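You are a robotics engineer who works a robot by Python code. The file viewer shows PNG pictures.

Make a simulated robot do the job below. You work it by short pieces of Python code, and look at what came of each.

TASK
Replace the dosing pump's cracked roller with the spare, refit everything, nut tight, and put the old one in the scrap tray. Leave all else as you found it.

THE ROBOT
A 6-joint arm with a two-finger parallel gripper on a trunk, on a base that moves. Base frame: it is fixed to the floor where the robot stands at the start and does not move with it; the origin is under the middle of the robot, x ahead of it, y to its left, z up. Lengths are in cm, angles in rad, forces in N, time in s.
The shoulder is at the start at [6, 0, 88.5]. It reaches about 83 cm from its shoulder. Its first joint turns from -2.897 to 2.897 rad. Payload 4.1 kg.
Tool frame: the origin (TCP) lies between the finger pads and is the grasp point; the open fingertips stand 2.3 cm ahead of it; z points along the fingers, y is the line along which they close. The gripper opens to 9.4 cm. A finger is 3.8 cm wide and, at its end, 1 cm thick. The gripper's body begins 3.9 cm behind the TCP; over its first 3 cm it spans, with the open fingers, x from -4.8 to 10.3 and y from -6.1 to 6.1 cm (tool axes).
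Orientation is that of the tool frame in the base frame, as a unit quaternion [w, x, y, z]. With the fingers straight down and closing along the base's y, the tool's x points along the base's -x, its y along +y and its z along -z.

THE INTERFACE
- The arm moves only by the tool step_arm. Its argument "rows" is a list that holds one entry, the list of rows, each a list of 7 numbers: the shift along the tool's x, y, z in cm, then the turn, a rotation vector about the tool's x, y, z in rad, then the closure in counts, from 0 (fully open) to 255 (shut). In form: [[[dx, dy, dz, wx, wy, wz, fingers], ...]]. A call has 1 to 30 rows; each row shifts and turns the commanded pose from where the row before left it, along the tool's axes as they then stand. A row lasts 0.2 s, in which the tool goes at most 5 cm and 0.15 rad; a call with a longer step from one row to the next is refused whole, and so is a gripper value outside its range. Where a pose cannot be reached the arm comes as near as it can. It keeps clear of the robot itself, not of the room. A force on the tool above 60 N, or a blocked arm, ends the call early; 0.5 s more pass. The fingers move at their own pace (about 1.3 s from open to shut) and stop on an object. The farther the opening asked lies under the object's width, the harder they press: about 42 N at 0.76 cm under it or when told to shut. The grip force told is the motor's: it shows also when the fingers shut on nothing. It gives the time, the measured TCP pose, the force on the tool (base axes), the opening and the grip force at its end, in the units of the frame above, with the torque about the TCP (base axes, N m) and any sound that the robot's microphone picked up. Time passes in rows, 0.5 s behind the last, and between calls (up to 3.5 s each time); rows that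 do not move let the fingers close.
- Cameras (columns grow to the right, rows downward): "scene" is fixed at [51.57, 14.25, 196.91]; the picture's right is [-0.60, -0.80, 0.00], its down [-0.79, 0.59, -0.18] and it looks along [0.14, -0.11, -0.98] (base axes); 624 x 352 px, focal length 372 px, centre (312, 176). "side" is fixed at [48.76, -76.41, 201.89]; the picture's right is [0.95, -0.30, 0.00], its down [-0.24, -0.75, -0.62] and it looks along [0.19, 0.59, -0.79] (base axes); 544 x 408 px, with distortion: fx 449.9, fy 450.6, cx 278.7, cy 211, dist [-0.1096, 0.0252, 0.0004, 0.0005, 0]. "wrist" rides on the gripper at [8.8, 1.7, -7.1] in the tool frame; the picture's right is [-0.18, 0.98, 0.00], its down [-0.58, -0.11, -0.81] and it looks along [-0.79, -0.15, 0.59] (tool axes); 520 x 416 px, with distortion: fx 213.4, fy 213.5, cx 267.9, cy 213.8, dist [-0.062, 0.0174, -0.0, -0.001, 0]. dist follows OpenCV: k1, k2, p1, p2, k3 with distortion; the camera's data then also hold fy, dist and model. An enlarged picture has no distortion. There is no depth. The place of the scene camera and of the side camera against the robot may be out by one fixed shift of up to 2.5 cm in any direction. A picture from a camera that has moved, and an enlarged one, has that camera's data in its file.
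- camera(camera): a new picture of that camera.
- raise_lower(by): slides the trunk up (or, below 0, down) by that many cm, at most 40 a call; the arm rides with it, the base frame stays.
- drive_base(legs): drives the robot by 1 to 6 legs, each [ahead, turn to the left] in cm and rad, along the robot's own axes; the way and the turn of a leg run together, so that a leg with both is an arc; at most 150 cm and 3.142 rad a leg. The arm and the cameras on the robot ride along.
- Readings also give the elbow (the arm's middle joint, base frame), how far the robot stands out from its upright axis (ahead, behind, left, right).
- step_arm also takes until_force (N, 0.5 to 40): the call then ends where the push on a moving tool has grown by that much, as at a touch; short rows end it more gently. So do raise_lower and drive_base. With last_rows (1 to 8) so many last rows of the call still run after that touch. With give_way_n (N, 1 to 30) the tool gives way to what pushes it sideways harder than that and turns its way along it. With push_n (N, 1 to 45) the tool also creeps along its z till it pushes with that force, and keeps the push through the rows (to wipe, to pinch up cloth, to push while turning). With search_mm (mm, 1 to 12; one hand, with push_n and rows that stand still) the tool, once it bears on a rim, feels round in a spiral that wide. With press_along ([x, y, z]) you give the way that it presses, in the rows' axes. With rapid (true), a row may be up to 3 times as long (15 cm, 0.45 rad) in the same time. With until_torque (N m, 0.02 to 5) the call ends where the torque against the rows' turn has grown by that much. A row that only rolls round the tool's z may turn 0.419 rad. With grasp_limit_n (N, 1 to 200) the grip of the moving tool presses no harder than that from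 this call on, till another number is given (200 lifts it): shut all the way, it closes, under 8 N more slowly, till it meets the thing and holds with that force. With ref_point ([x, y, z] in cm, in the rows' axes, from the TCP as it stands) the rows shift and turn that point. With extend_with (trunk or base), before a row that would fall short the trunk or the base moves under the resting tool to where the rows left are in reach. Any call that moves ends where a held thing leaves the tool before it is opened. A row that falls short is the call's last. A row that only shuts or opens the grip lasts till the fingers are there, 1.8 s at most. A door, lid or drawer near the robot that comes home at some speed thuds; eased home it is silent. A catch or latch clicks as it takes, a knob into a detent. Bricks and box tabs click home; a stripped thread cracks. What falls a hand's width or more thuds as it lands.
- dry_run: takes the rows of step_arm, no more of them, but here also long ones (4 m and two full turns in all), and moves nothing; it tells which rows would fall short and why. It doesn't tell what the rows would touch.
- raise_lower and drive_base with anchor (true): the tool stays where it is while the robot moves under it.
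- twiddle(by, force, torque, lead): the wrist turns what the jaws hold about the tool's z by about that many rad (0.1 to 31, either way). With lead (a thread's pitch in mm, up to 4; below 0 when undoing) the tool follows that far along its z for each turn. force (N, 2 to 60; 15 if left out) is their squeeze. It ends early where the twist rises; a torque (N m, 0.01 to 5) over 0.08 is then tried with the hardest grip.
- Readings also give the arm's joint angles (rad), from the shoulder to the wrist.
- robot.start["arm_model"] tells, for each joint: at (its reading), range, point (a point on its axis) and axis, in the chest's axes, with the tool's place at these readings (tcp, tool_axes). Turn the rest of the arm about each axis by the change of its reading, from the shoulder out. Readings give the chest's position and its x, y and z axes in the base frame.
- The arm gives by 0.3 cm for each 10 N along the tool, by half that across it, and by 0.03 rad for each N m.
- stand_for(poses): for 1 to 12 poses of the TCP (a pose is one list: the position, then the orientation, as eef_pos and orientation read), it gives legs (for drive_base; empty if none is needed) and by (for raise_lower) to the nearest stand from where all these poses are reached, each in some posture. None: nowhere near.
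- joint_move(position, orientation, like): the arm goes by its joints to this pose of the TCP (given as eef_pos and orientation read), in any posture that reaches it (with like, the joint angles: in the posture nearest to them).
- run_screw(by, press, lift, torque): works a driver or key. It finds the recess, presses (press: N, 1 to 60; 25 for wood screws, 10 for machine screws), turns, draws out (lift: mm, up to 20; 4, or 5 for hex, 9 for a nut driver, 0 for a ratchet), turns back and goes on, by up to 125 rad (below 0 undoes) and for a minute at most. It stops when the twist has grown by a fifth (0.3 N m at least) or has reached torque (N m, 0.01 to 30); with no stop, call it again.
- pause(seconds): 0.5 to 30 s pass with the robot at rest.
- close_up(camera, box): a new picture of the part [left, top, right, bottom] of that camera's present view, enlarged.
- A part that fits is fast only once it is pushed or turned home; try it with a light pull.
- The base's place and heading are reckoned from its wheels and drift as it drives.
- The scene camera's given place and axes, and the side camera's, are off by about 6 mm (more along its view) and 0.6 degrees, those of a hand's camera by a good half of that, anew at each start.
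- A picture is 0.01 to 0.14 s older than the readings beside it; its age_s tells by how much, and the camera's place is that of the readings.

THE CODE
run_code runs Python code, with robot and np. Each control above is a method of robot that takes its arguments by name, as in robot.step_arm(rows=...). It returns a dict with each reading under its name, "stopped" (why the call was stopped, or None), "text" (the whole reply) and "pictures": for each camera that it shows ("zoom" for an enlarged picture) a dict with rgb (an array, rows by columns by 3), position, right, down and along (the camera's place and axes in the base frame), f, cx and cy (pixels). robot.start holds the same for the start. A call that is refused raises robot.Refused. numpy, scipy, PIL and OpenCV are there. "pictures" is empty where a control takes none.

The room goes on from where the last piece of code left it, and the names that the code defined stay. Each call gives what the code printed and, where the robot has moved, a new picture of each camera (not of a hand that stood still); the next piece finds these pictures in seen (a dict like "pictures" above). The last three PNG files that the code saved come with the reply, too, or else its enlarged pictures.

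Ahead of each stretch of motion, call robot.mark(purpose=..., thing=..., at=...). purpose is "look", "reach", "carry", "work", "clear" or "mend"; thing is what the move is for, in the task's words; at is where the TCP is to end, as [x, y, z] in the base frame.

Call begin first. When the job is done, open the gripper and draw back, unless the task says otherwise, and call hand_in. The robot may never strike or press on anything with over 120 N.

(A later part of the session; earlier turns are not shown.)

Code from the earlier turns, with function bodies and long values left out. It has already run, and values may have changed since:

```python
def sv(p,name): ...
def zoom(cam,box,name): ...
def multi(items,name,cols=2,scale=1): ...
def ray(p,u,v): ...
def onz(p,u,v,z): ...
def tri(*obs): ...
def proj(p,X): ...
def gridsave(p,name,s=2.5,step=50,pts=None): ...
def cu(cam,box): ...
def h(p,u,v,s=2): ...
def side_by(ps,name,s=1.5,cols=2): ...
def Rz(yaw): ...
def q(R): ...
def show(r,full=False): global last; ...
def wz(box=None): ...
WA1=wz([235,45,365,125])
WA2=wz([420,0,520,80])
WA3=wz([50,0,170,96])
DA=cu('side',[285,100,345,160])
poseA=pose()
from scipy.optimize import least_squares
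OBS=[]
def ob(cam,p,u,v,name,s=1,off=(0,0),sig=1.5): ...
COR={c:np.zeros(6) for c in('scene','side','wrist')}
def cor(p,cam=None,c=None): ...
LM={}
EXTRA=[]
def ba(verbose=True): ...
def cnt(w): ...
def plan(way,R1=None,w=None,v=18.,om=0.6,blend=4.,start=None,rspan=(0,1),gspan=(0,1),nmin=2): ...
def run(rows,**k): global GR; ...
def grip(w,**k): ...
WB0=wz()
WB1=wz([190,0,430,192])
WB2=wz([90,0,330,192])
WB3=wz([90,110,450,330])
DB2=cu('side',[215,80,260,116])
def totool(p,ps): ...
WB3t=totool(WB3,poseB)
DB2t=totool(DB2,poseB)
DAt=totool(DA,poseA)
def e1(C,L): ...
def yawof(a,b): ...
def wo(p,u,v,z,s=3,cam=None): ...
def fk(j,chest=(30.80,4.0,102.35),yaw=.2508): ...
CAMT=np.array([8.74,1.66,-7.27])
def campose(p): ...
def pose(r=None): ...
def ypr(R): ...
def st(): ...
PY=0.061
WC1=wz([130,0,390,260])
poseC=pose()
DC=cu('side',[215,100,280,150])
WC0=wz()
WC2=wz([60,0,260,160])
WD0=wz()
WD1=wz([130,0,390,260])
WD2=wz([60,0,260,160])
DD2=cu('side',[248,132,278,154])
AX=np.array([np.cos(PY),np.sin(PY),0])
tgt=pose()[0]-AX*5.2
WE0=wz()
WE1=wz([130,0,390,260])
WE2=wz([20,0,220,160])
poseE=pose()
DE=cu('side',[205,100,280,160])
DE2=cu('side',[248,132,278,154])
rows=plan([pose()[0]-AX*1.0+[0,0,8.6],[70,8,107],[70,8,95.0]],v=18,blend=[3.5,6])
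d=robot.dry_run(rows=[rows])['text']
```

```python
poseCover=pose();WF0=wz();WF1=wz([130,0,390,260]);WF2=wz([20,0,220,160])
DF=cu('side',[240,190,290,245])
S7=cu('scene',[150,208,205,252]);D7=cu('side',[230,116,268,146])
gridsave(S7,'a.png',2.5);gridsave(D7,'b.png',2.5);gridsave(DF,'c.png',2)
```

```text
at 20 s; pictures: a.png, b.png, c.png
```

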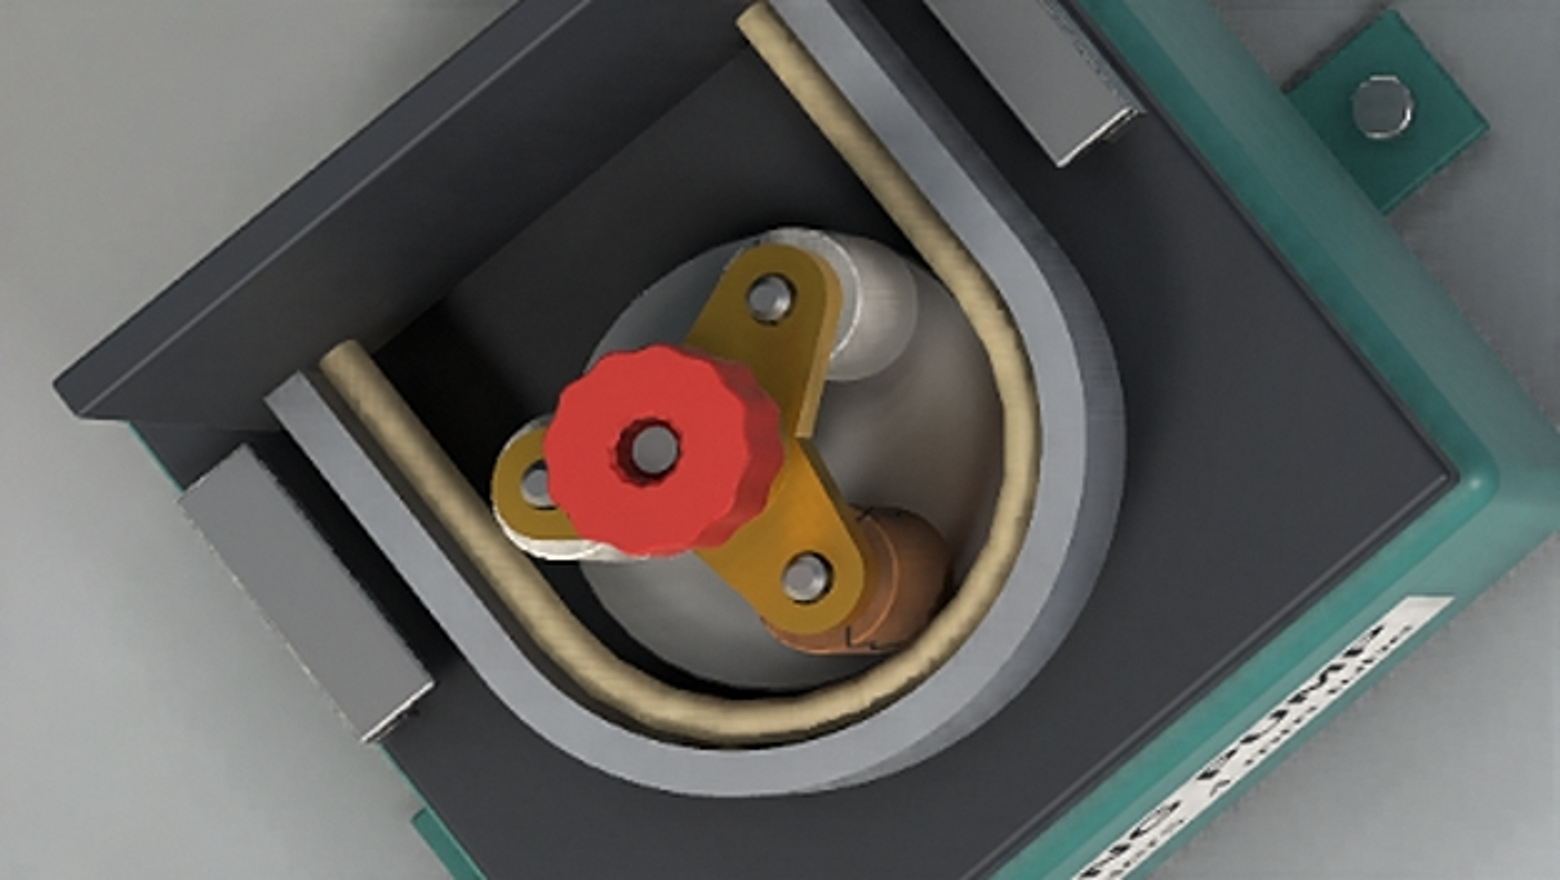

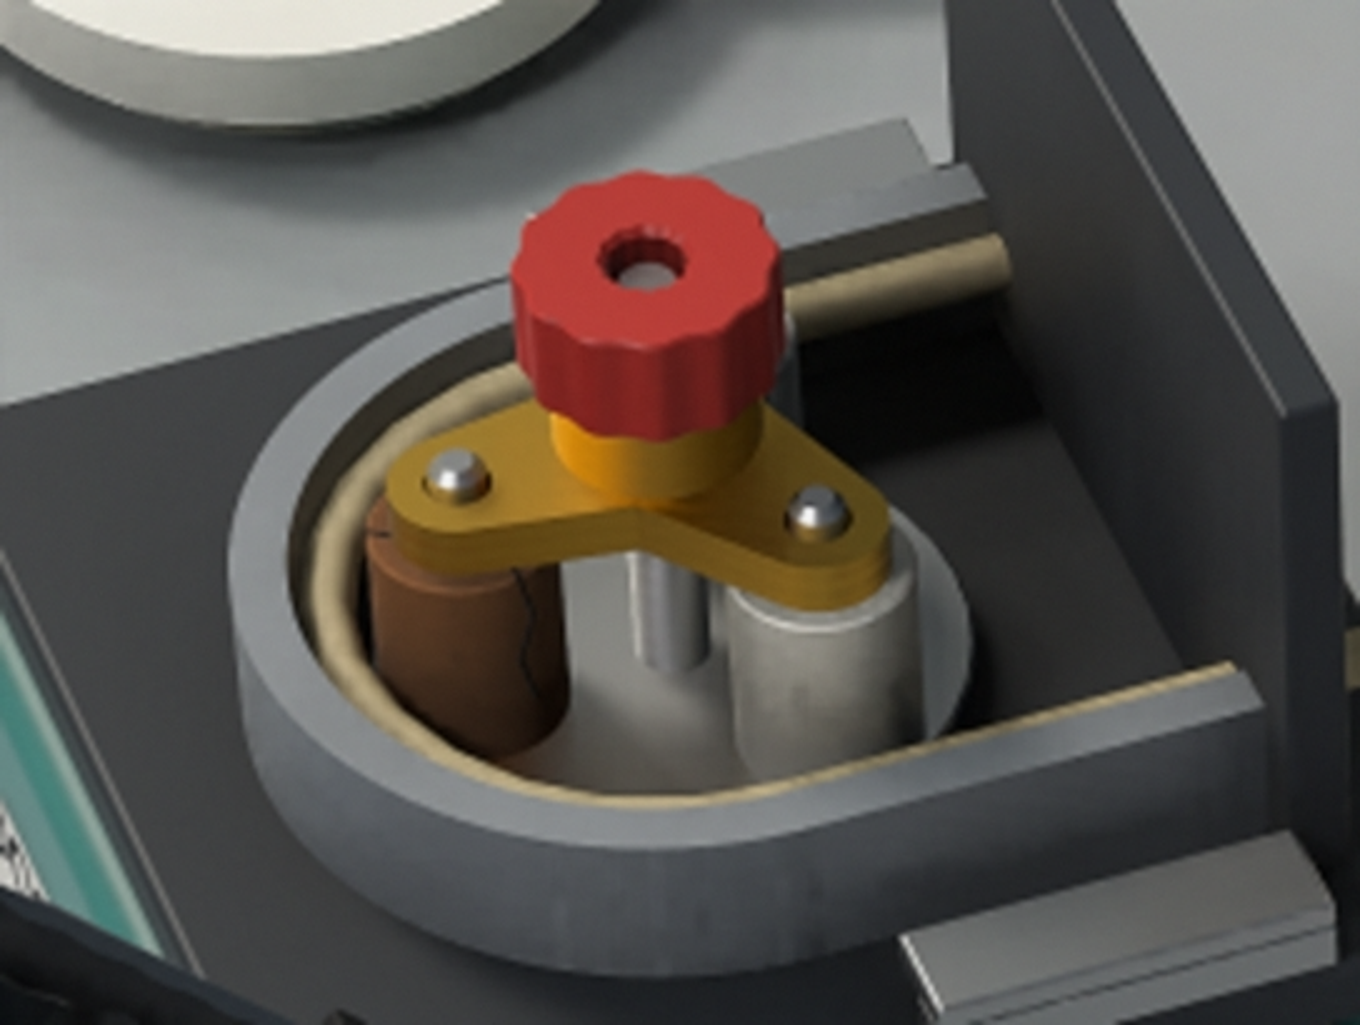

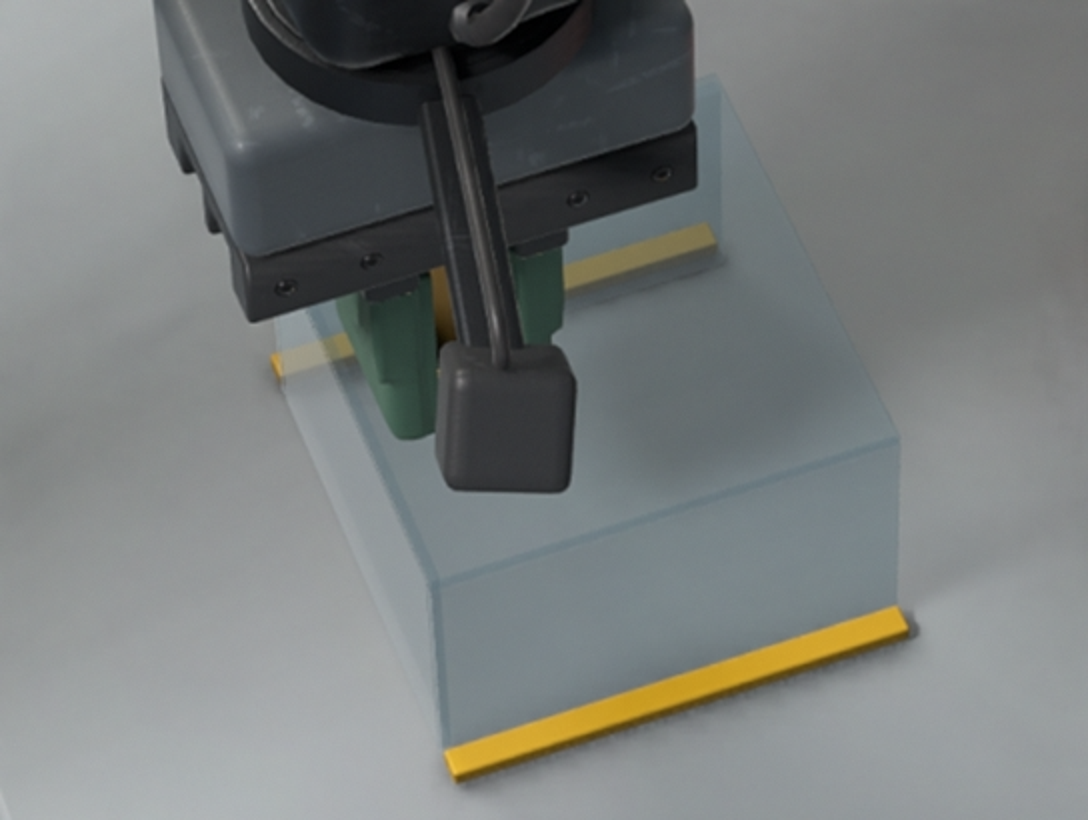

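```python
def fixw(p,ps=None):
    t,R=ps or (p['tcp'],p['R']);p['position']=t+R.apply(CAMT);p['tcp'],p['R']=t,R;return p
poseB=(np.array([72.86,42.83,105.76]),campose(WB3)[1])
fa=fk([0.354, 0.358, 0.0, 0.81, 0.0, 1.972, -0.354],(30.78,3.88,102.42));ca=campose(WA1);poseA=((poseA[0]+fa[0]+ca[0])/3,ca[1])
for p in (WA1,WA2,WA3): fixw(p,poseA)
for p in (WB0,WB1,WB2,WB3): fixw(p,poseB)
for p in (WC0,WC1,WC2,WD0,WD1,WD2,WE0,WE1,WE2,WF0,WF1,WF2): fixw(p)
WB3t.update(totool(WB3,poseB));DB2t.update(totool(DB2,poseB));DAt.update(totool(DA,poseA))
_wz=wz
def wz(box=None): return fixw(_wz(box))
def screws(p,ps,uvs,s,off=(0,0),sig=3):
    t=totool(p,ps)
    for n,uv in zip(['s1','s2','s3','s4'],uvs): ob('side',t,*uv,n,s,off,sig)
screws(DF,poseCover,[(286,287),(371,261),(577,198),(662,174)],2)
screws(DC,poseC,[(242,247),(326,227),(529,177),(612,157)],2)
screws(DE,poseE,[(114,820),(167,807),(296,775),(349,762)],1.5,(0,625.5))
OBS[:]=[o for o in OBS if o[4] not in('pin R',)]
for n,a,b in [('pin R',(767,299),(818,497)),('pin F',(802,578),(455,460)),('nut top',(646,452),(642,260)),('shaft',(656,451),(648,283)),('race LB out',(264,399),None),('race LB in',(301,372),(984,196)),('rail L back out',(181,498),(907,119)),('rail R front in',(1061,165),(900,937)),('plate notch',(797,434),(639,507))]:
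    ob('scene',S7,*a,n,2.5,sig=1.5)
    if b: ob('side',D7,*b,n,2.5,sig=1.5)
ob('wrist',WB2,733,553,'pin R',3);ob('wrist',WC2,535,470,'pin R',1.5);ob('wrist',WE2,418,521,'pin R',1.5);ob('wrist',WE2,641,582,'pin F',1.5)
ob('wrist',WB2,680,95,'rail R front in',3);ob('wrist',WC2,494,150,'rail R front in',1.5);ob('wrist',WE2,352,231,'rail R front in',1.5)
ob('wrist',WC2,25,397,'wall top R back',1.5);ob('wrist',WC2,89,127,'deck BR',1.5,sig=3);ob('wrist',WE1,940,424,'nut top',1.5,(816,0));ob('wrist',WC1,398,1077,'wall top L back',3)
ba()
Sc,Dc=cor(S7,'scene'),cor(D7,'side')
def pz(p,u,v,z,s=2.5): return onz(p,(u+.5)/s-.5,(v+.5)/s-.5,z)
def zat(p,u,v,c,r,s=2.5):
    # height at which the ray meets the near side of an upright cylinder
    o,d=ray(p,(u+.5)/s-.5,(v+.5)/s-.5);a=d[:2]@d[:2];b=2*d[:2]@(o[:2]-c[:2]);cc=(o[:2]-c[:2])@(o[:2]-c[:2])-r*r
    t=(-b-np.sqrt(b*b-4*a*cc))/(2*a);return (o+t*d)[2].round(2)
N=LM['nut top'];zr=LM['race LB in'][2]
print('nut dia',np.linalg.norm(pz(Dc,510,268,N[2])-pz(Dc,782,258,N[2])),'hub',np.linalg.norm(pz(Dc,551,432,95.4)-pz(Dc,763,425,95.4)),'roller',np.linalg.norm(pz(Dc,729,590,94.5)-pz(Dc,919,583,94.5)),'shaft',np.linalg.norm(pz(Dc,634,640,92.5)-pz(Dc,709,638,92.5)),'pin',np.linalg.norm(pz(Dc,432,480,95.3)-pz(Dc,482,479,95.3)),'hole',np.linalg.norm(pz(Dc,424,484,95.3)-pz(Dc,491,483,95.3)))
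print('nut bottom',zat(Dc,660,441,N,1.3),'plate top',zat(Dc,660,499,N,1.0),'roller top',zat(Dc,826,628,LM['pin R'],.92),'roller bottom',zat(Dc,490,757,LM['pin F'],.92),'shaft foot',zat(Dc,672,671,N,.37))
for uv in [(1040,440),(1086,440),(745,748),(745,796),(1003,440),(745,705)]: print(np.linalg.norm((pz(Sc,*uv,zr)-N)[:2]).round(2),end=' ')
for k in('pin R','pin F'): d=LM[k]-N;print(k,np.hypot(*d[:2]),np.degrees(np.arctan2(d[1],d[0])))
```

```text
{'scene': array([-0.4239, -0.0846, -0.8778, -0.0082,  0.0021,  0.0056]), 'side': array([ 0.705 , -0.6716,  1.0654,  0.0016,  0.001 ,  0.0009]), 'wrist': array([ 0.0225,  0.4165,  0.5494, -0.0071, -0.0034, -0.0024])}
bolt [77.13 34.6  85.53] [0.08 0.15 0.24]
card c [98.83 25.78 85.55] [0.2  0.16 0.4 ]
cover top FL [70.98 47.72 98.04] [0.07 0.14 0.2 ]
cover top FR [71.65 37.21 98.05] [0.08 0.11 0.2 ]
deck BR [84.1  36.49 91.86] [0.09 0.09 0.16]
deck FL [70.1  49.14 91.85] [0.09 0.13 0.17]
deck FR [70.85 35.69 91.85] [0.08 0.12 0.17]
f1 [ 1.87 -2.07  2.27] [0.06 0.06 0.07]
flange FR [71.69 36.59 92.17] [0.09 0.15 0.24]
handle top L back [73.95 44.68 99.78] [0.08 0.15 0.22]
handle top L front [72.81 44.61 99.82] [0.08 0.17 0.24]
handle top R back [74.15 40.67 99.97] [0.08 0.15 0.22]
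handle top R front [73.01 40.63 99.91] [0.08 0.15 0.23]
lid hole [83.04 63.04 86.52] [0.15 0.31 0.35]
nut top [76.56 42.86 97.56] [0.05 0.1  0.15]
orange [78.68 62.5  86.42] [0.12 0.3  0.34]
pin F [74.36 42.75 95.5 ] [0.06 0.11 0.16]
pin R [77.8  41.   95.48] [0.06 0.09 0.16]
plate notch [76.09 41.77 95.24] [0.06 0.11 0.16]
puck [94.29 19.28 85.86] [0.12 0.13 0.25]
race LB in [81.33 47.18 93.65] [0.07 0.13 0.17]
rail L back out [81.17 49.77 92.67] [0.08 0.14 0.18]
rail R front in [77.57 37.43 92.62] [0.05 0.08 0.14]
rail front outer [77.61 36.11 92.79] [0.08 0.15 0.22]
s1 [ 2.61  3.95 -4.83] [0.08 0.03 0.12]
s2 [ 2.61  2.17 -4.83] [0.08 0.02 0.12]
s3 [ 2.61 -2.17 -4.83] [0.08 0.02 0.12]
s4 [ 2.61 -3.95 -4.83] [0.08 0.03 0.12]
shaft [76.59 42.86 97.22] [0.06 0.11 0.16]
spare [ 68.52 -36.98  87.34] [0.12 0.12 0.23]
t BL [ 89.6  -22.64  89.39] [0.12 0.12 0.2 ]
t BR [ 90.19 -32.58  89.39] [0.13 0.14 0.2 ]
t FL [ 77.71 -23.44  89.39] [0.12 0.13 0.2 ]
t FR [ 78.3  -33.21  89.39] [0.14 0.14 0.2 ]
t bolt [ 82.54 -21.27  85.53] [0.13 0.15 0.26]
t rod [ 88.61 -27.69  99.48] [0.12 0.12 0.19]
wall top L back [81.91 48.42 98.16] [0.08 0.12 0.14]
wall top R back [82.53 37.88 98.18] [0.06 0.09 0.14]
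wall top R front [81.95 37.83 98.16] [0.06 0.09 0.14]
big [('wrist', 'nut top', array([0.6, 2.3])), ('wrist', 'rail R front in', array([-0.4, -2.9]))]
nut dia 2.809208926817154 hub 2.2124230489500007 roller 1.9814254454708446 shaft 0.7939030094569413 pin 0.5205615344438834 hole 0.6975096271311012
nut bottom 96.23 plate top 95.18 roller top 94.57 roller bottom 92.19 shaft foot 92.23
3.96 4.6 3.95 4.6 3.45 3.37 pin R 2.2299417604586775 -56.06387922334233
pin F 2.1962065498985712 -177.29686690545194
at 20 s; pictures: none, as the robot has not moved
```

```python
ang=[]
for uv in [(656,345),(616,351),(578,375),(553,410),(545,452),(551,493),(641,556)]:
    d=pz(Sc,*uv,N[2])-N;ang.append(np.degrees(np.arctan2(d[1],d[0]))%30)
print(np.round(ang,1))
C0=np.array([76.57,42.86,0])
robot.mark(purpose='clear',thing="dosing pump's cover",at=pose()[0].round(2).tolist())
grip(2.8)
WG1=wz([130,0,390,260]);WG2=wz([20,0,220,160]);poseG=pose()
robot.mark(purpose='reach',thing="nut",at=[76.57,42.86,98.7])
run(plan([pose()[0]+[0,0,10],C0+[0,0,106],C0+[0,0,101.8]],Rz(PY),4.0,v=18,om=.7,blend=[5,3],rspan=(.1,.9),gspan=(.12,1)));st()
WH1=wz([150,20,370,196]);gridsave(WH1,'a.png',3);poseH=pose()
DH=cu('side',[215,90,290,150]);gridsave(DH,'b.png',2)
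```

```text
[21.9 13.9  7.7  0.4 23.6 16.9 22.7]
t 20.8 p [70.01, 7.91, 93.81] q [0.0, 0.728, -0.685, 0.002] F [0.8, 0.3, 1.2] T [0.0, 0.0, -0.04] w 2.81 g 0.1 stop None ['mean force: [0.03, -0.26, 0.21]', "joints allow a turn about the tool's z of: [4.538, -1.396]"]
t 24.3 p [76.63, 43.05, 101.83] q [0.002, -0.029, 1.0, -0.002] F [1.0, 1.7, -0.1] T [0.01, -0.01, -0.02] w 4.02 g 0.1 stop None ["joints allow a turn about the tool's z of: [2.269, -3.665]"]
fused [ 76.64  43.   101.84] rpy [-0.0014 -0.0042  0.0586] | eef [-0.01  0.05 -0.01] fk [ 0.02 -0.07  0.02] cam [-0.01  0.02 -0.  ] trunk [-45.4, 13.6]
at 24 s; pictures: scene, wrist, side, a.png, b.png
```

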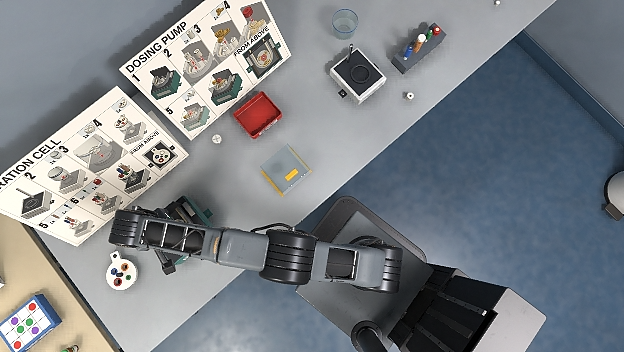

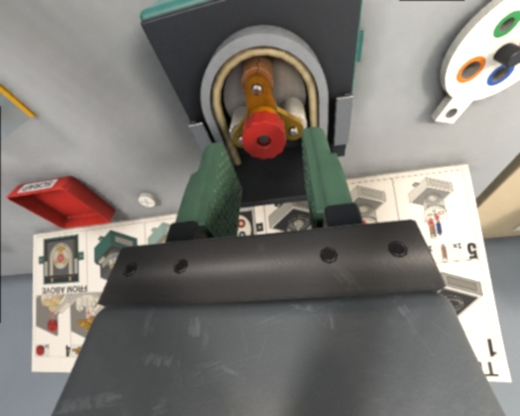

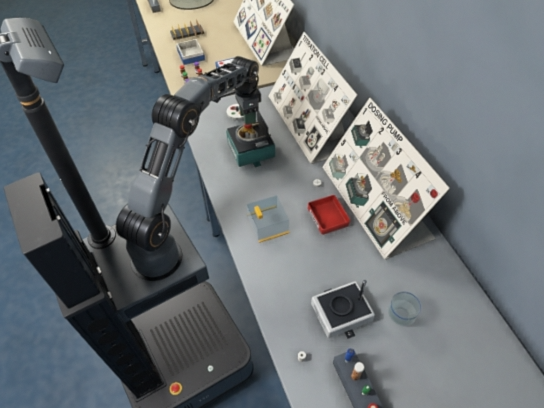

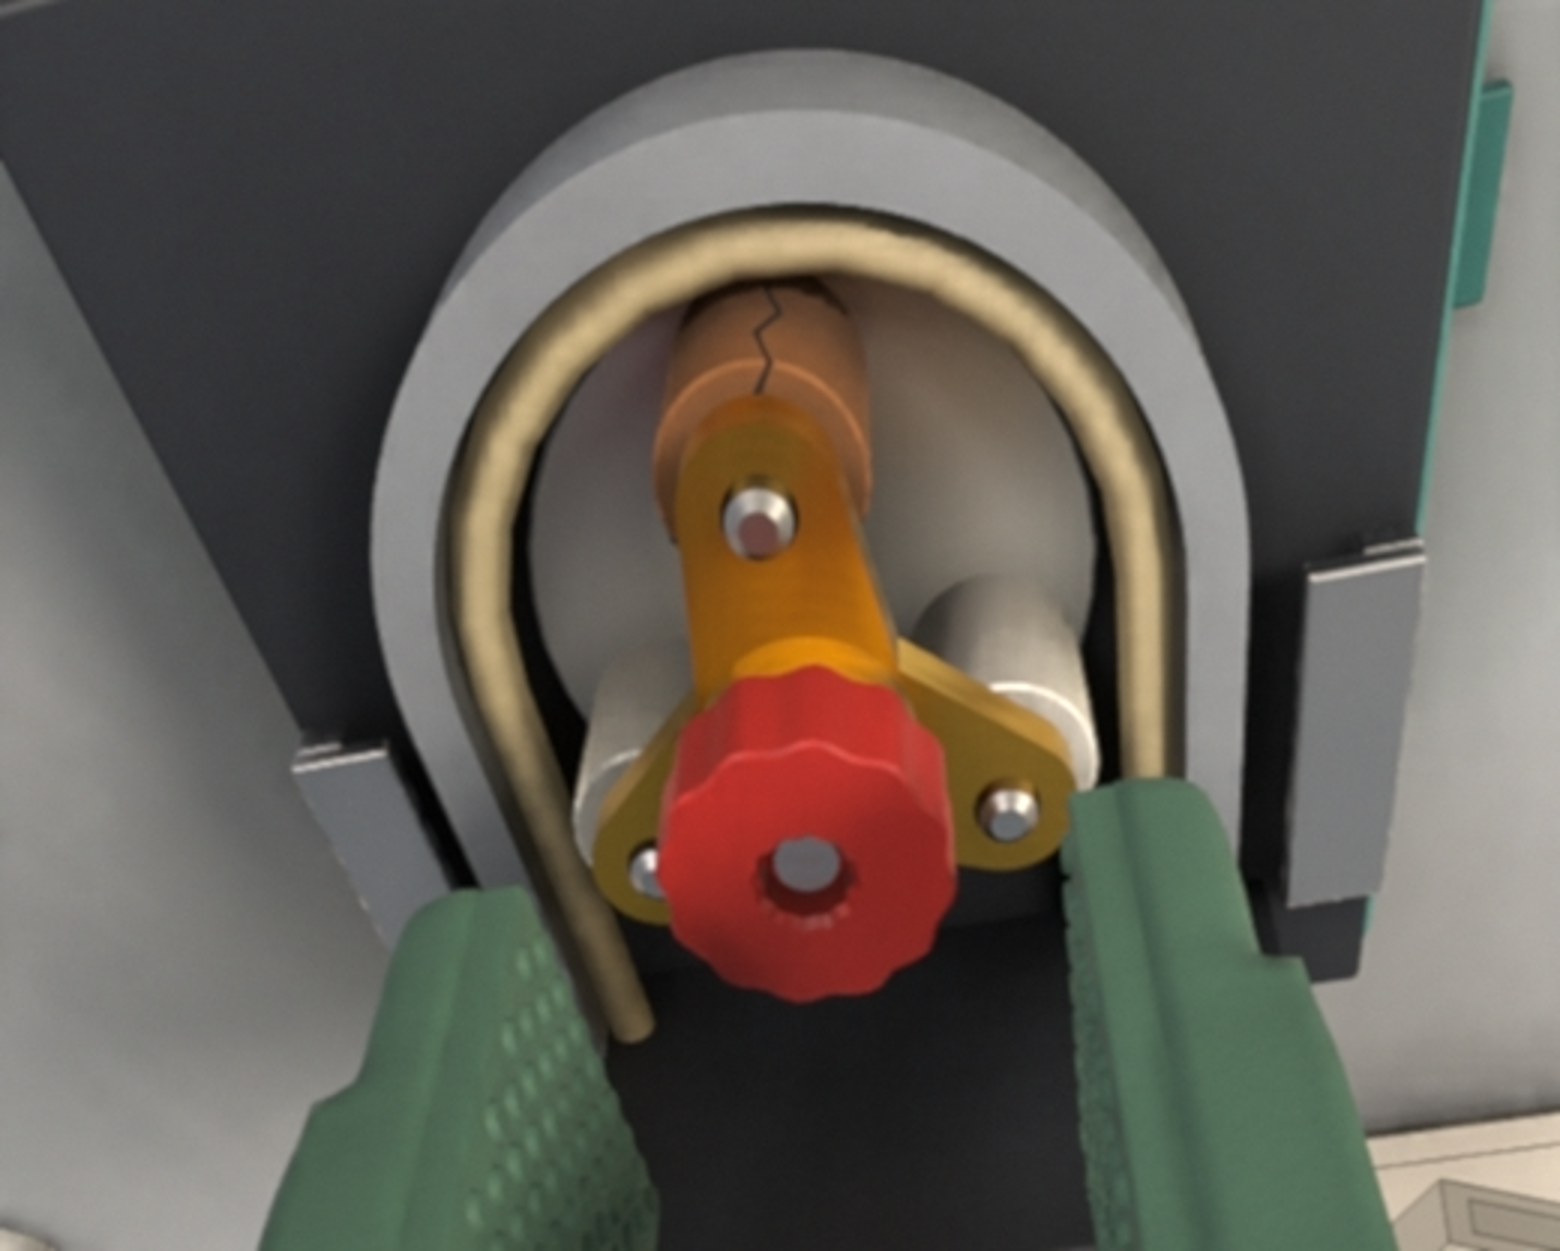

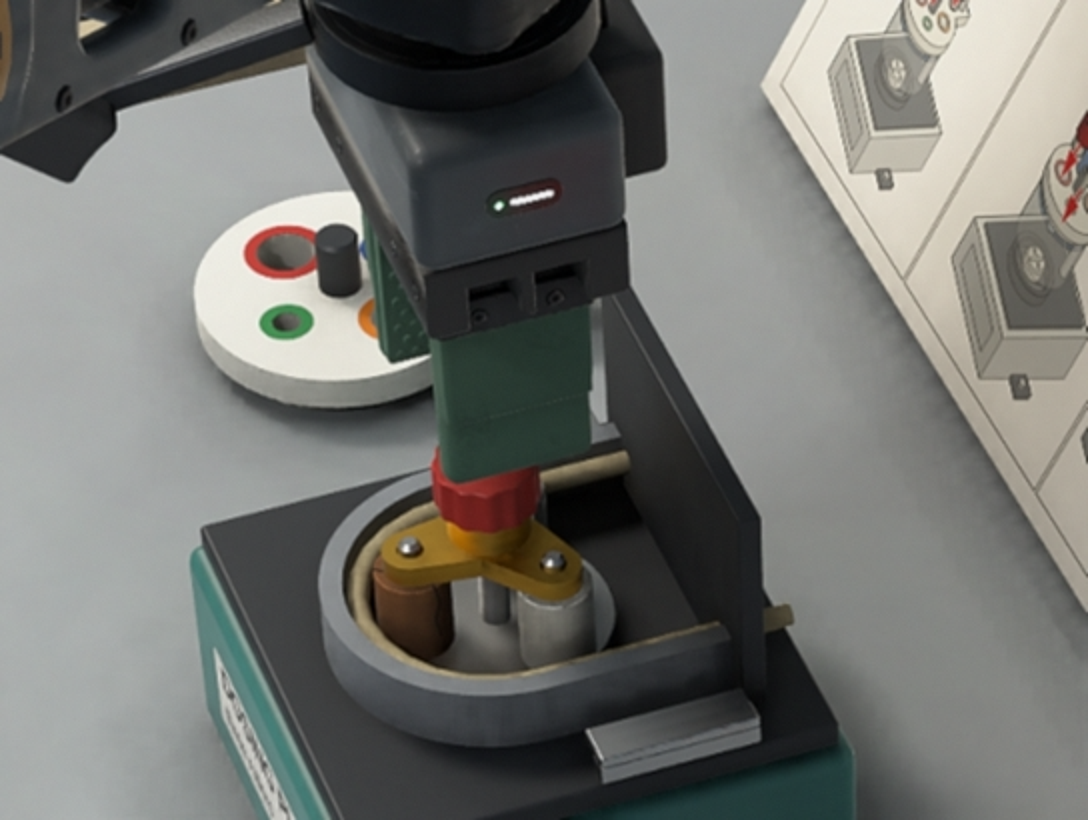

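```python
for n,uv in [('pin F',(758,534)),('shaft',(806,863)),('nut top',(807,881)),('rail R front in',(387,757)),('pin L',(1007,824))]: ob('wrist',WH1,*uv,n,3,sig=1)
ob('scene',S7,538,487,'pin L',2.5,sig=2)
WH2=wz([410,20,520,130]);WH3=wz([100,0,240,230]);side_by([WH2,WH3],'a.png',1.5)
ba(False)
for k in('nut top','shaft','pin F','pin R','pin L','race LB in','rail R front in','deck FR'): print(k,LM[k].round(3))
side_by([cu('scene',[240,8,260,30])],'b.png',2)
```

```text
{'scene': array([-0.5355,  0.0001, -0.7711, -0.0076,  0.0035,  0.0065]), 'side': array([ 0.7405, -0.7485,  1.1257,  0.0012,  0.0004,  0.0023]), 'wrist': array([ 0.0352,  0.4428,  0.4843, -0.006 , -0.0044, -0.0018])}
big [('wrist', 'rail R front in', array([-1. , -2.8]))]
nut top [76.507 42.754 97.669]
shaft [76.526 42.739 97.359]
pin F [74.303 42.606 95.679]
pin R [77.754 40.905 95.605]
pin L [77.456 44.705 95.708]
race LB in [81.271 47.04  93.791]
rail R front in [77.521 37.341 92.772]
deck FR [70.807 35.606 91.973]
at 24 s; pictures: a.png
```

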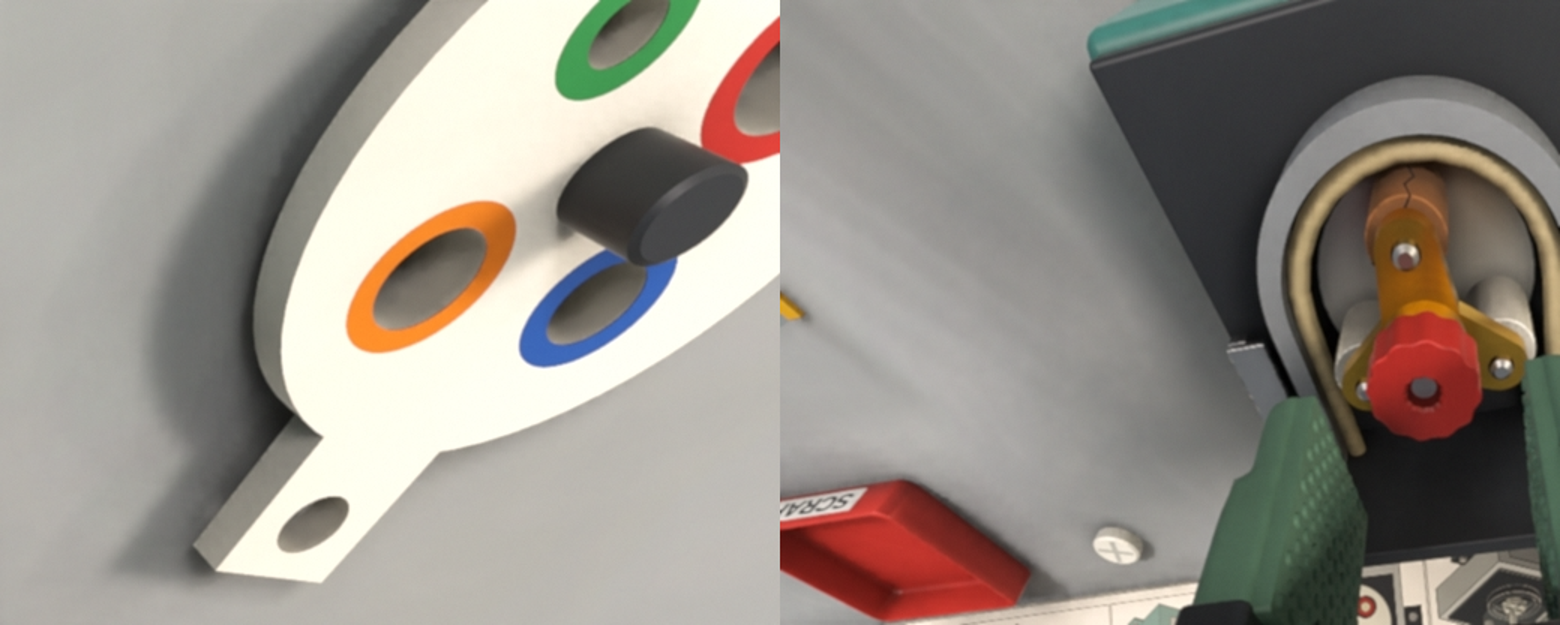

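```python
ob('wrist',WH2,430,279,'orange',1.5);ob('wrist',WH2,313,525,'lid hole',1.5)
ob('wrist',WH3,1116,549,'puck',1.5,(780,0));ob('wrist',WH3,1091,67,'deck FR',1.5,(780,0),2)
TOOLN={'s1','s2','s3','s4','f1'}
STN={}
def skey(o):
    return tuple(np.round(o[1]['tcp'],1)) if (o[0]=='wrist' and o[4] not in TOOLN) else None
def ba(verbose=True):
    names=sorted({o[4] for o in OBS if sum(1 for x in OBS if x[4]==o[4])>1})
    use=[o for o in OBS if o[4] in names];keys=sorted({skey(o) for o in use}-{None})
    x0=[COR['scene'],COR['side'],COR['wrist']]
    for n in names: x0.append(LM[n] if n in LM else tri(*[(o[1],o[2],o[3]) for o in OBS if o[4]==n])[0])
    for k in keys: x0.append(STN.get(k,np.zeros(3)))
    x0=np.concatenate(x0);m=18+3*len(names)
    groups={}
    for i,o in enumerate(use): groups.setdefault(id(o[1]),[]).append(i)
    def f(x):
        C={'scene':x[:6],'side':x[6:12],'wrist':x[12:18]};L=dict(zip(names,x[18:m].reshape(-1,3)));S=dict(zip(keys,x[m:].reshape(-1,3)));S[None]=0
        rr=np.zeros((len(use),2))
        for g in groups.values():
            o=use[g[0]];pc=cor(o[1],o[0],C[o[0]]);pc['position']=pc['position']+S[skey(o)]
            rr[g]=(proj(pc,[L[use[i][4]] for i in g])-[use[i][2:4] for i in g])/np.array([[use[i][5]] for i in g])
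        r=[rr.ravel(),x[:3]/1.5,x[3:6]/.01,x[6:9]/1.5,x[9:12]/.01,x[12:15]/.4,x[15:18]/.006,x[m:]/.05]
        for e in EXTRA: r.append(e(C,L))
        return np.concatenate(r)
    s=least_squares(f,x0,loss='soft_l1',x_scale='jac',max_nfev=40)
    x=s.x;COR.update(scene=x[:6],side=x[6:12],wrist=x[12:18]);LM.update(zip(names,x[18:m].reshape(-1,3)));STN.update(zip(keys,x[m:].reshape(-1,3)))
    sd_=np.sqrt(np.diag(np.linalg.inv(s.jac.T@s.jac)))
    print({k:v.round(4) for k,v in COR.items()},sd_[12:18].round(4));print([(np.array(k),v.round(3)) for k,v in STN.items()])
    r=f(x)
    print('big',[(o[0],o[4],r[2*i:2*i+2].round(1)) for i,o in enumerate(use) if np.abs(r[2*i:2*i+2]).max()>2])
ba()
for k in('nut top','shaft','pin F','pin R','pin L','race LB in','rail R front in','deck FR','spare'): print(k,LM[k].round(3))
side_by([cu('scene',[243,8,261,24]),cu('side',[388,196,404,210]),cu('scene',[222,32,238,48])],'b.png',1.5)
```

```text
{'scene': array([-0.3318, -0.3705, -0.8051, -0.0107,  0.0014,  0.0051]), 'side': array([ 0.7966, -0.7017,  1.2004,  0.0016,  0.0002,  0.0014]), 'wrist': array([ 0.0239,  0.4233,  0.5376, -0.0066, -0.003 , -0.0019])} [0.0191 0.0721 0.0875 0.0022 0.0017 0.0011]
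[(array([ 68.1,  42.2, 100.9]), array([ 0.041, -0.059,  0.01 ])), (array([ 72.9,  42.8, 105.8]), array([0.004, 0.017, 0.014])), (array([ 73.4,  42.5, 100.8]), array([0.004, 0.011, 0.011])), (array([ 76.6,  43. , 101.8]), array([-0.005,  0.043,  0.   ])), (array([ 80.2,   0.8, 129.2]), array([-0.004, -0.012, -0.012]))]
big []
nut top [76.53  42.796 97.633]
shaft [76.549 42.784 97.322]
pin F [74.337 42.646 95.621]
pin R [77.767 40.946 95.563]
pin L [77.458 44.751 95.716]
race LB in [81.295 47.131 93.71 ]
rail R front in [77.542 37.39  92.753]
deck FR [70.832 35.679 91.88 ]
spare [ 68.51  -36.913  87.378]
at 24 s; pictures: b.png
```

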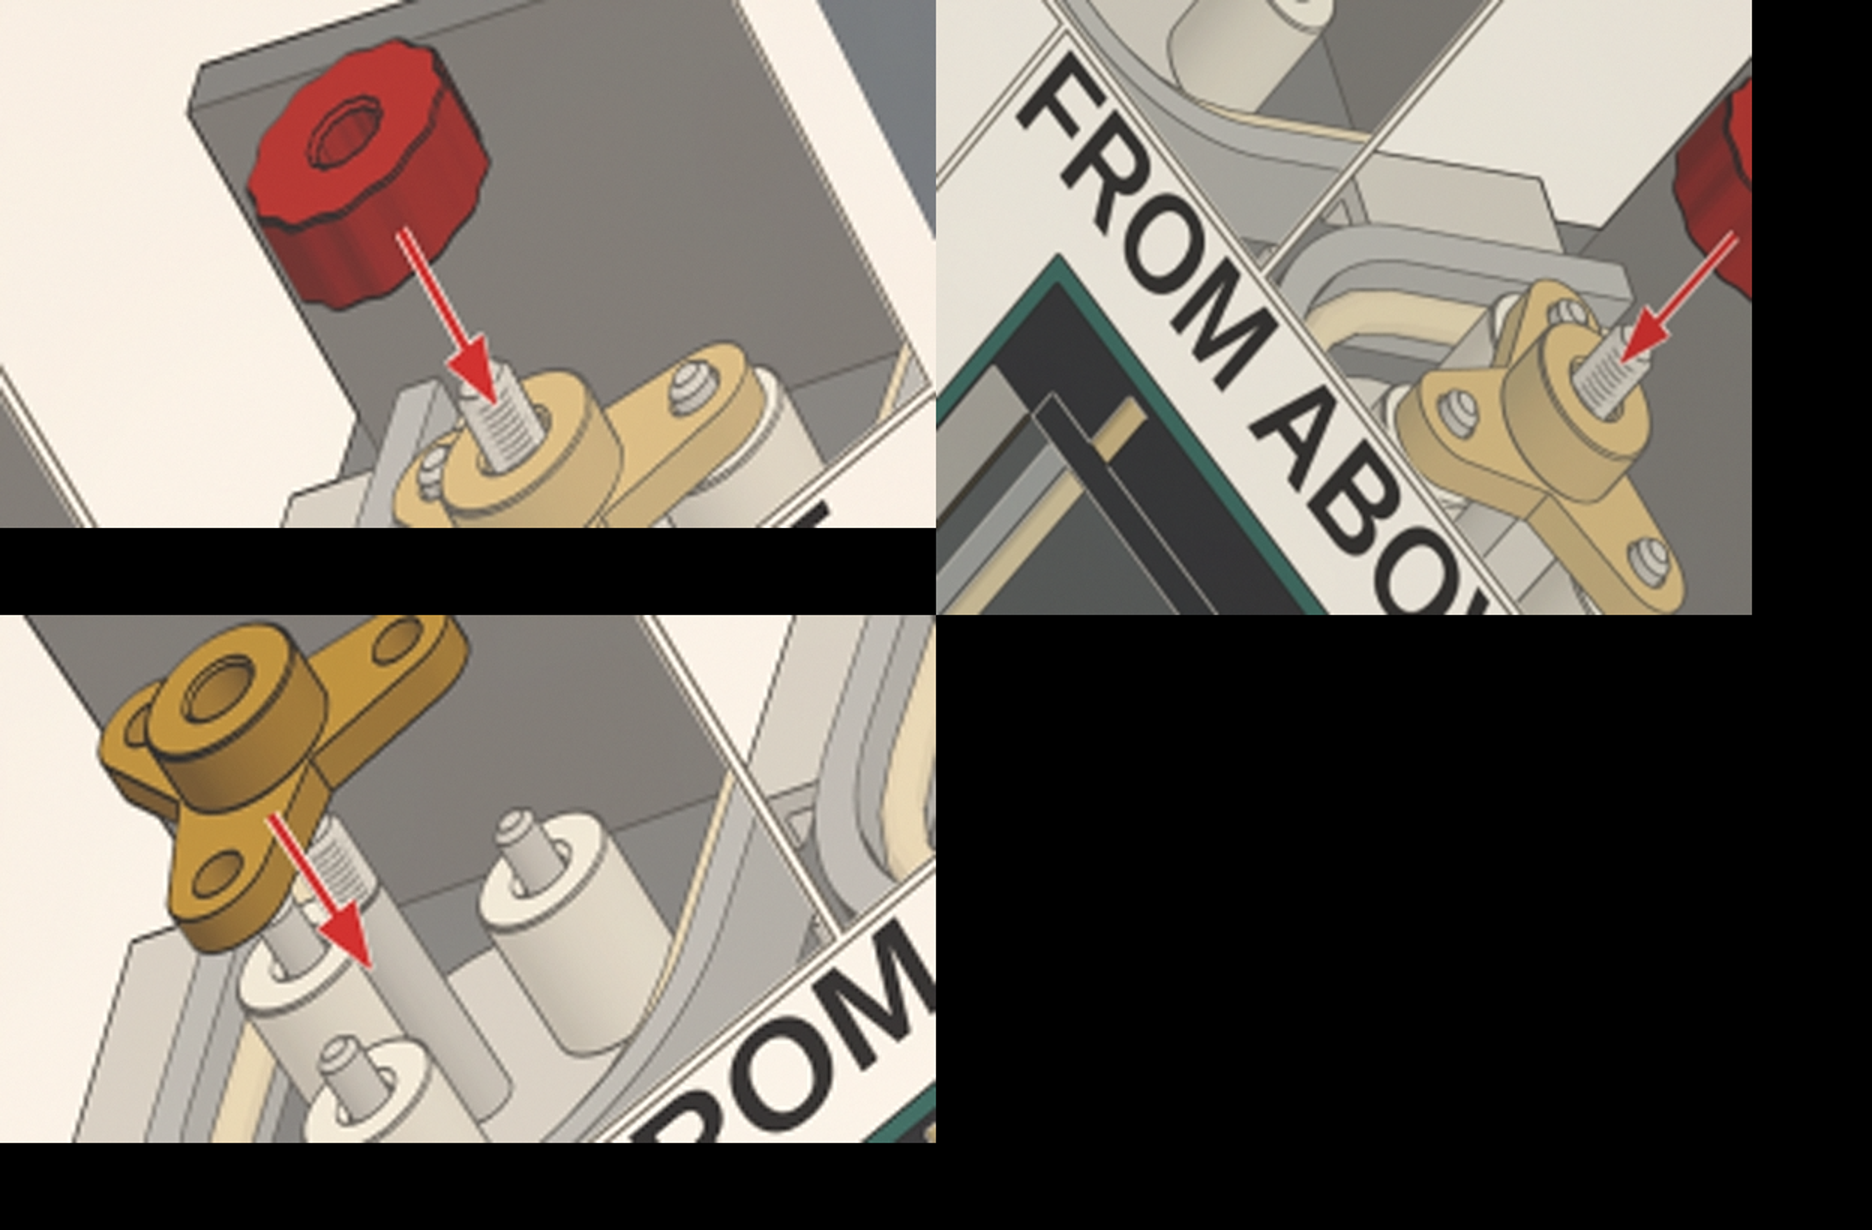

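```python
C0=np.array([76.54,42.79,0])
robot.mark(purpose='reach',thing="nut",at=[76.54,42.77,98.75])
run(plan([[76.54,42.76,98.75]],Rz(PY),v=7));st()
WI1=wz([170,60,350,204]);gridsave(WI1,'a.png',3);poseI=pose()
DI=cu('side',[230,106,268,146]);gridsave(DI,'b.png',2)
def circ(c,r,z,n=48): a=np.linspace(0,2*np.pi,n,endpoint=False);return np.stack([c[0]+r*np.cos(a),c[1]+r*np.sin(a),np.full(n,z)],1)
def toolpts(X,ps=None): t,R=ps or pose();return t+R.apply(X)
zt=poseI[0][2]-97.63
gridsave(WI1,'a.png',3,pts=proj(cor(WI1),toolpts(np.r_[circ([0,0],1.4,zt),circ([0,0],.45,zt,16)])))
```

```text
t 25.5 p [76.44, 42.81, 98.78] q [-0.001, -0.029, 1.0, 0.002] F [0.6, 1.2, 0.6] T [0.0, 0.02, -0.02] w 4.02 g 0.1 stop None ["joints allow a turn about the tool's z of: [2.269, -3.665]"]
fused [76.42 42.84 98.76] rpy [0.0029 0.0033 0.0582] | eef [ 0.02 -0.03  0.02] fk [ 0.02 -0.1   0.05] cam [-0.04  0.13 -0.07] trunk [-45.4, 13.6]
at 25 s; pictures: scene, wrist, side, b.png, a.png
```

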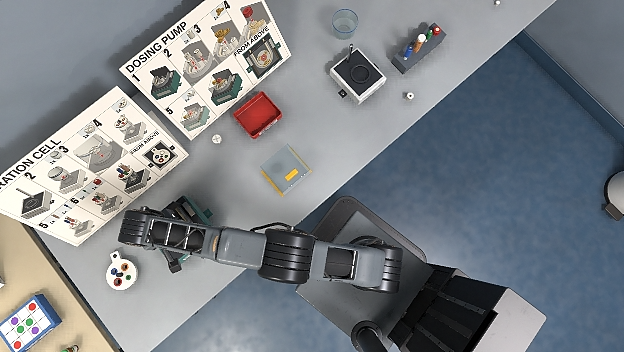

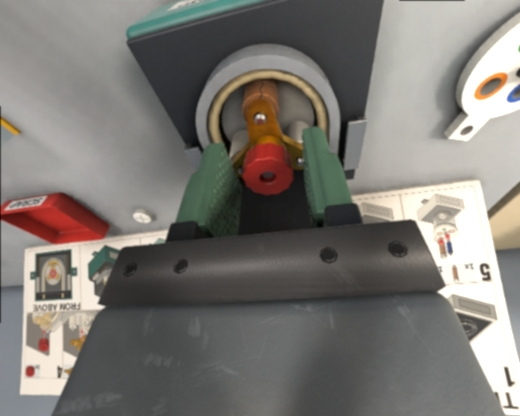

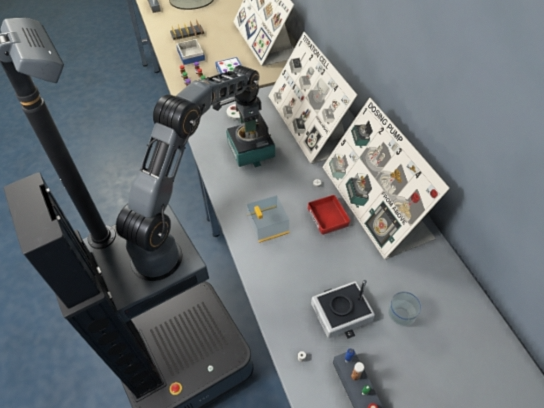

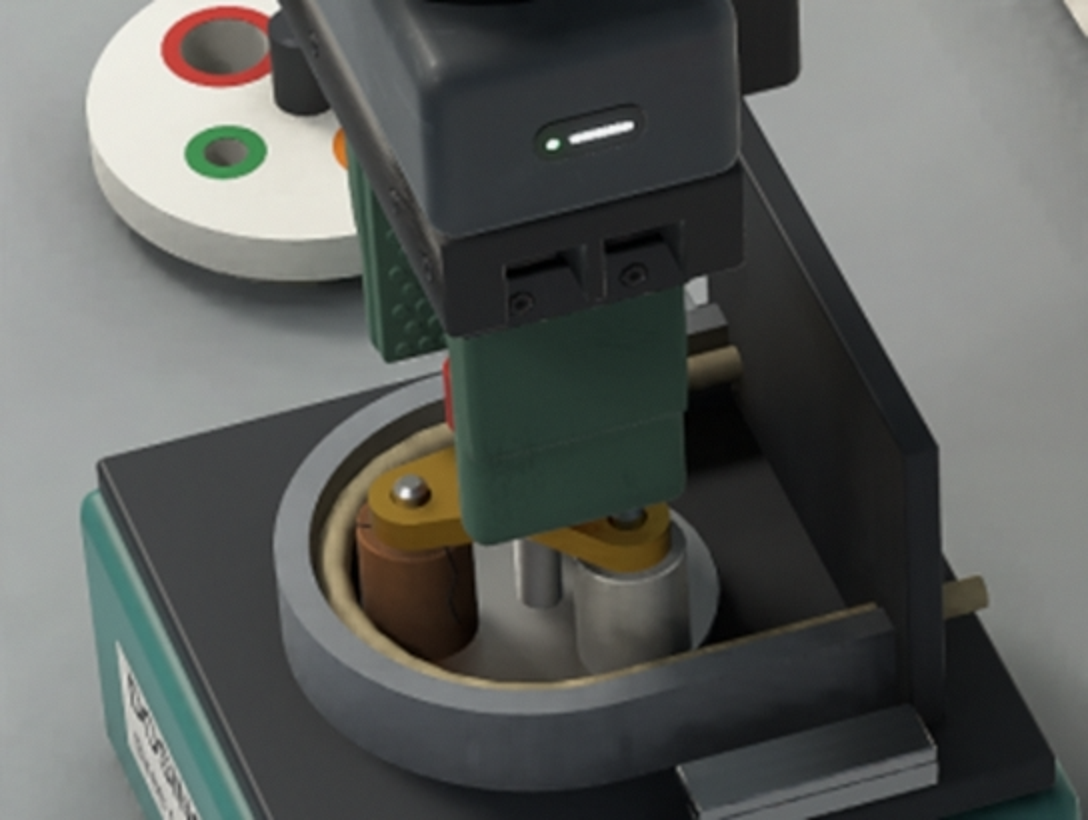

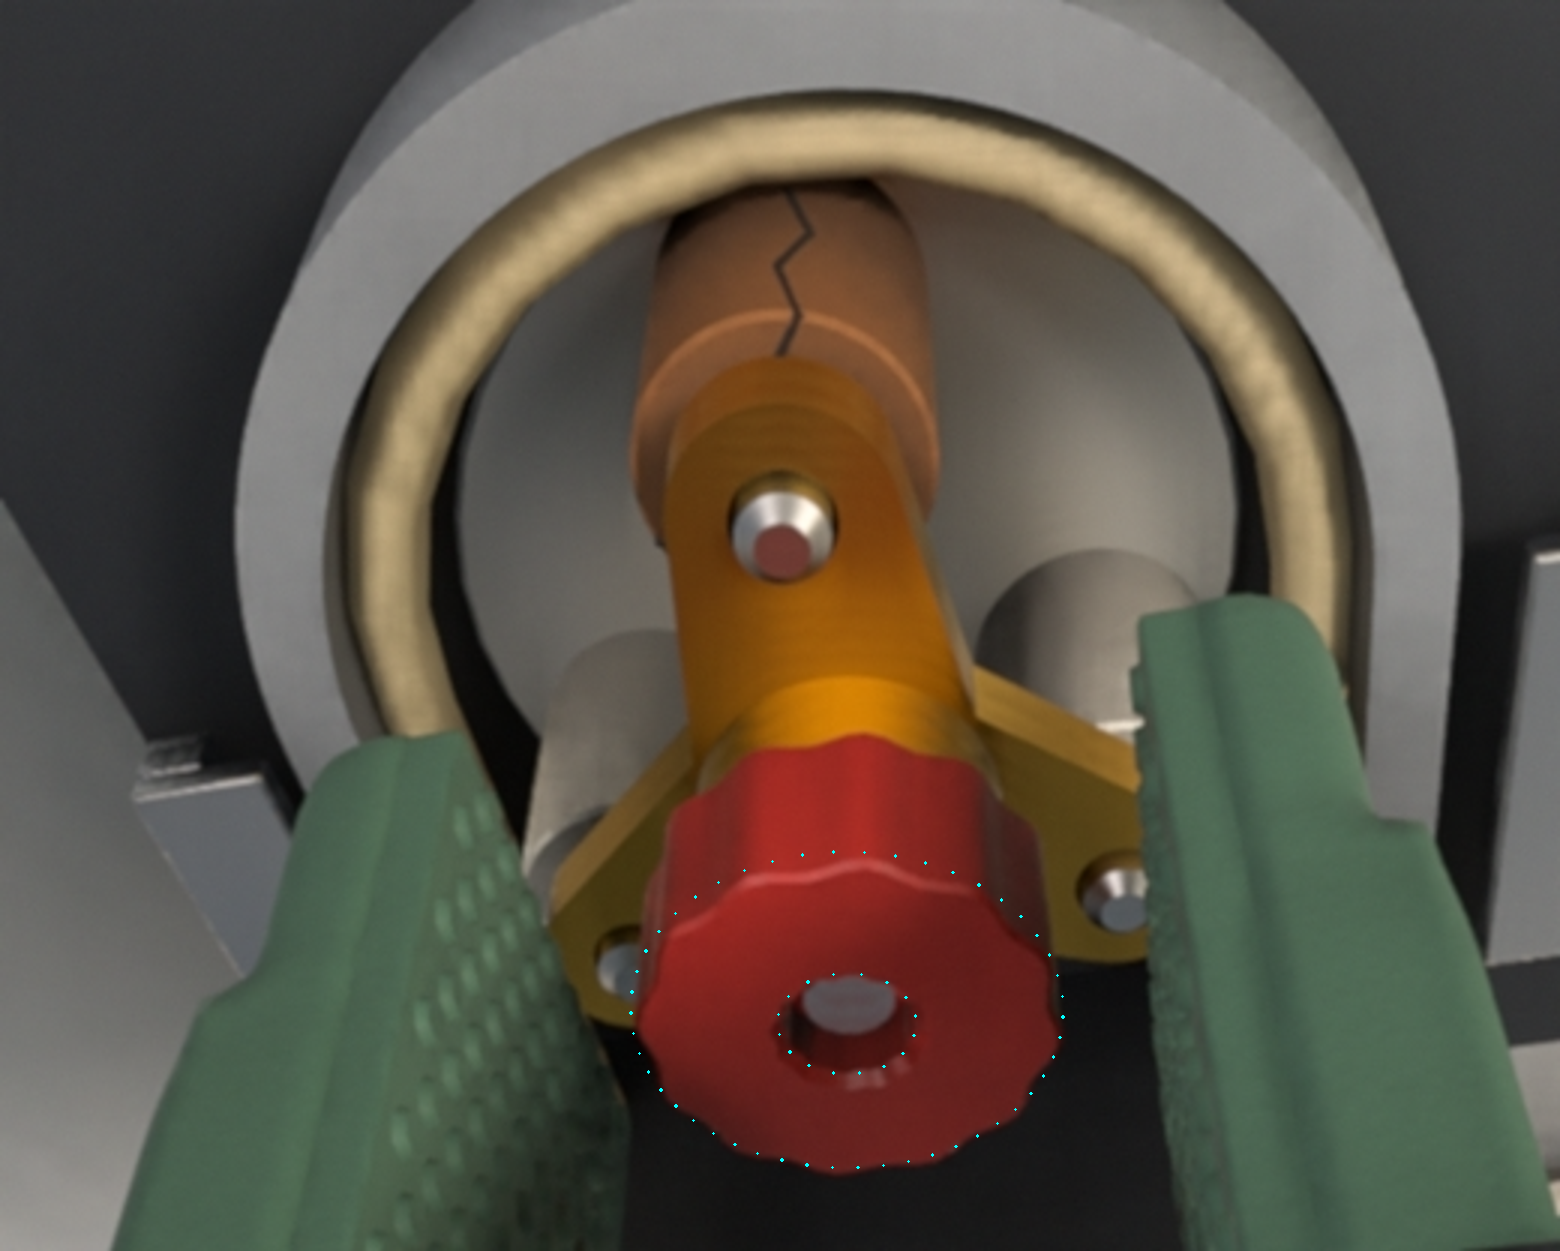

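```python
for n,uv in [('pin F',(781,551)),('shaft',(848,1000)),('nut top',(846,1031)),('pin L',(1121,914)),('rail R front in',(263,780))]: ob('wrist',WI1,*uv,n,3,sig=1.2)
robot.mark(purpose='work',thing="nut",at=[76.54,42.77,99.0])
show(robot.twiddle(by=-6.28,force=25,torque=1.2,lead=-1.25));st();print(last['joint angles'])
WJ1=wz([170,60,350,204]);poseJ=pose()
gridsave(WJ1,'a.png',3,pts=proj(cor(WJ1),toolpts(np.r_[circ([0,0],1.4,zt),circ([0,0],.45,zt,16)])))
DJ=cu('side',[230,106,268,146]);gridsave(DJ,'b.png',2)
```

```text
t 39.4 p [76.6, 42.8, 98.98] q [0.003, 1.0, 0.03, -0.001] F [0.4, -0.4, 0.2] T [0.04, 0.01, -0.01] w 4.22 g 0.1 stop None ['mean force: [-0.26, -0.45, -2.32]', 'fingers rolled: -6.283', 'strokes: 3']
fused [76.59 42.81 98.99] rpy [ 0.006  -0.002  -3.0818] | eef [ 0.01 -0.01 -0.01] fk [-0.13 -0.07  0.05] cam [ 0.12  0.08 -0.03] trunk [-45.4, 13.6]
[-0.503, 0.656, 0.0, 1.267, -0.003, 1.225, -2.445]
at 39 s; pictures: scene, wrist, side, a.png, b.png
```

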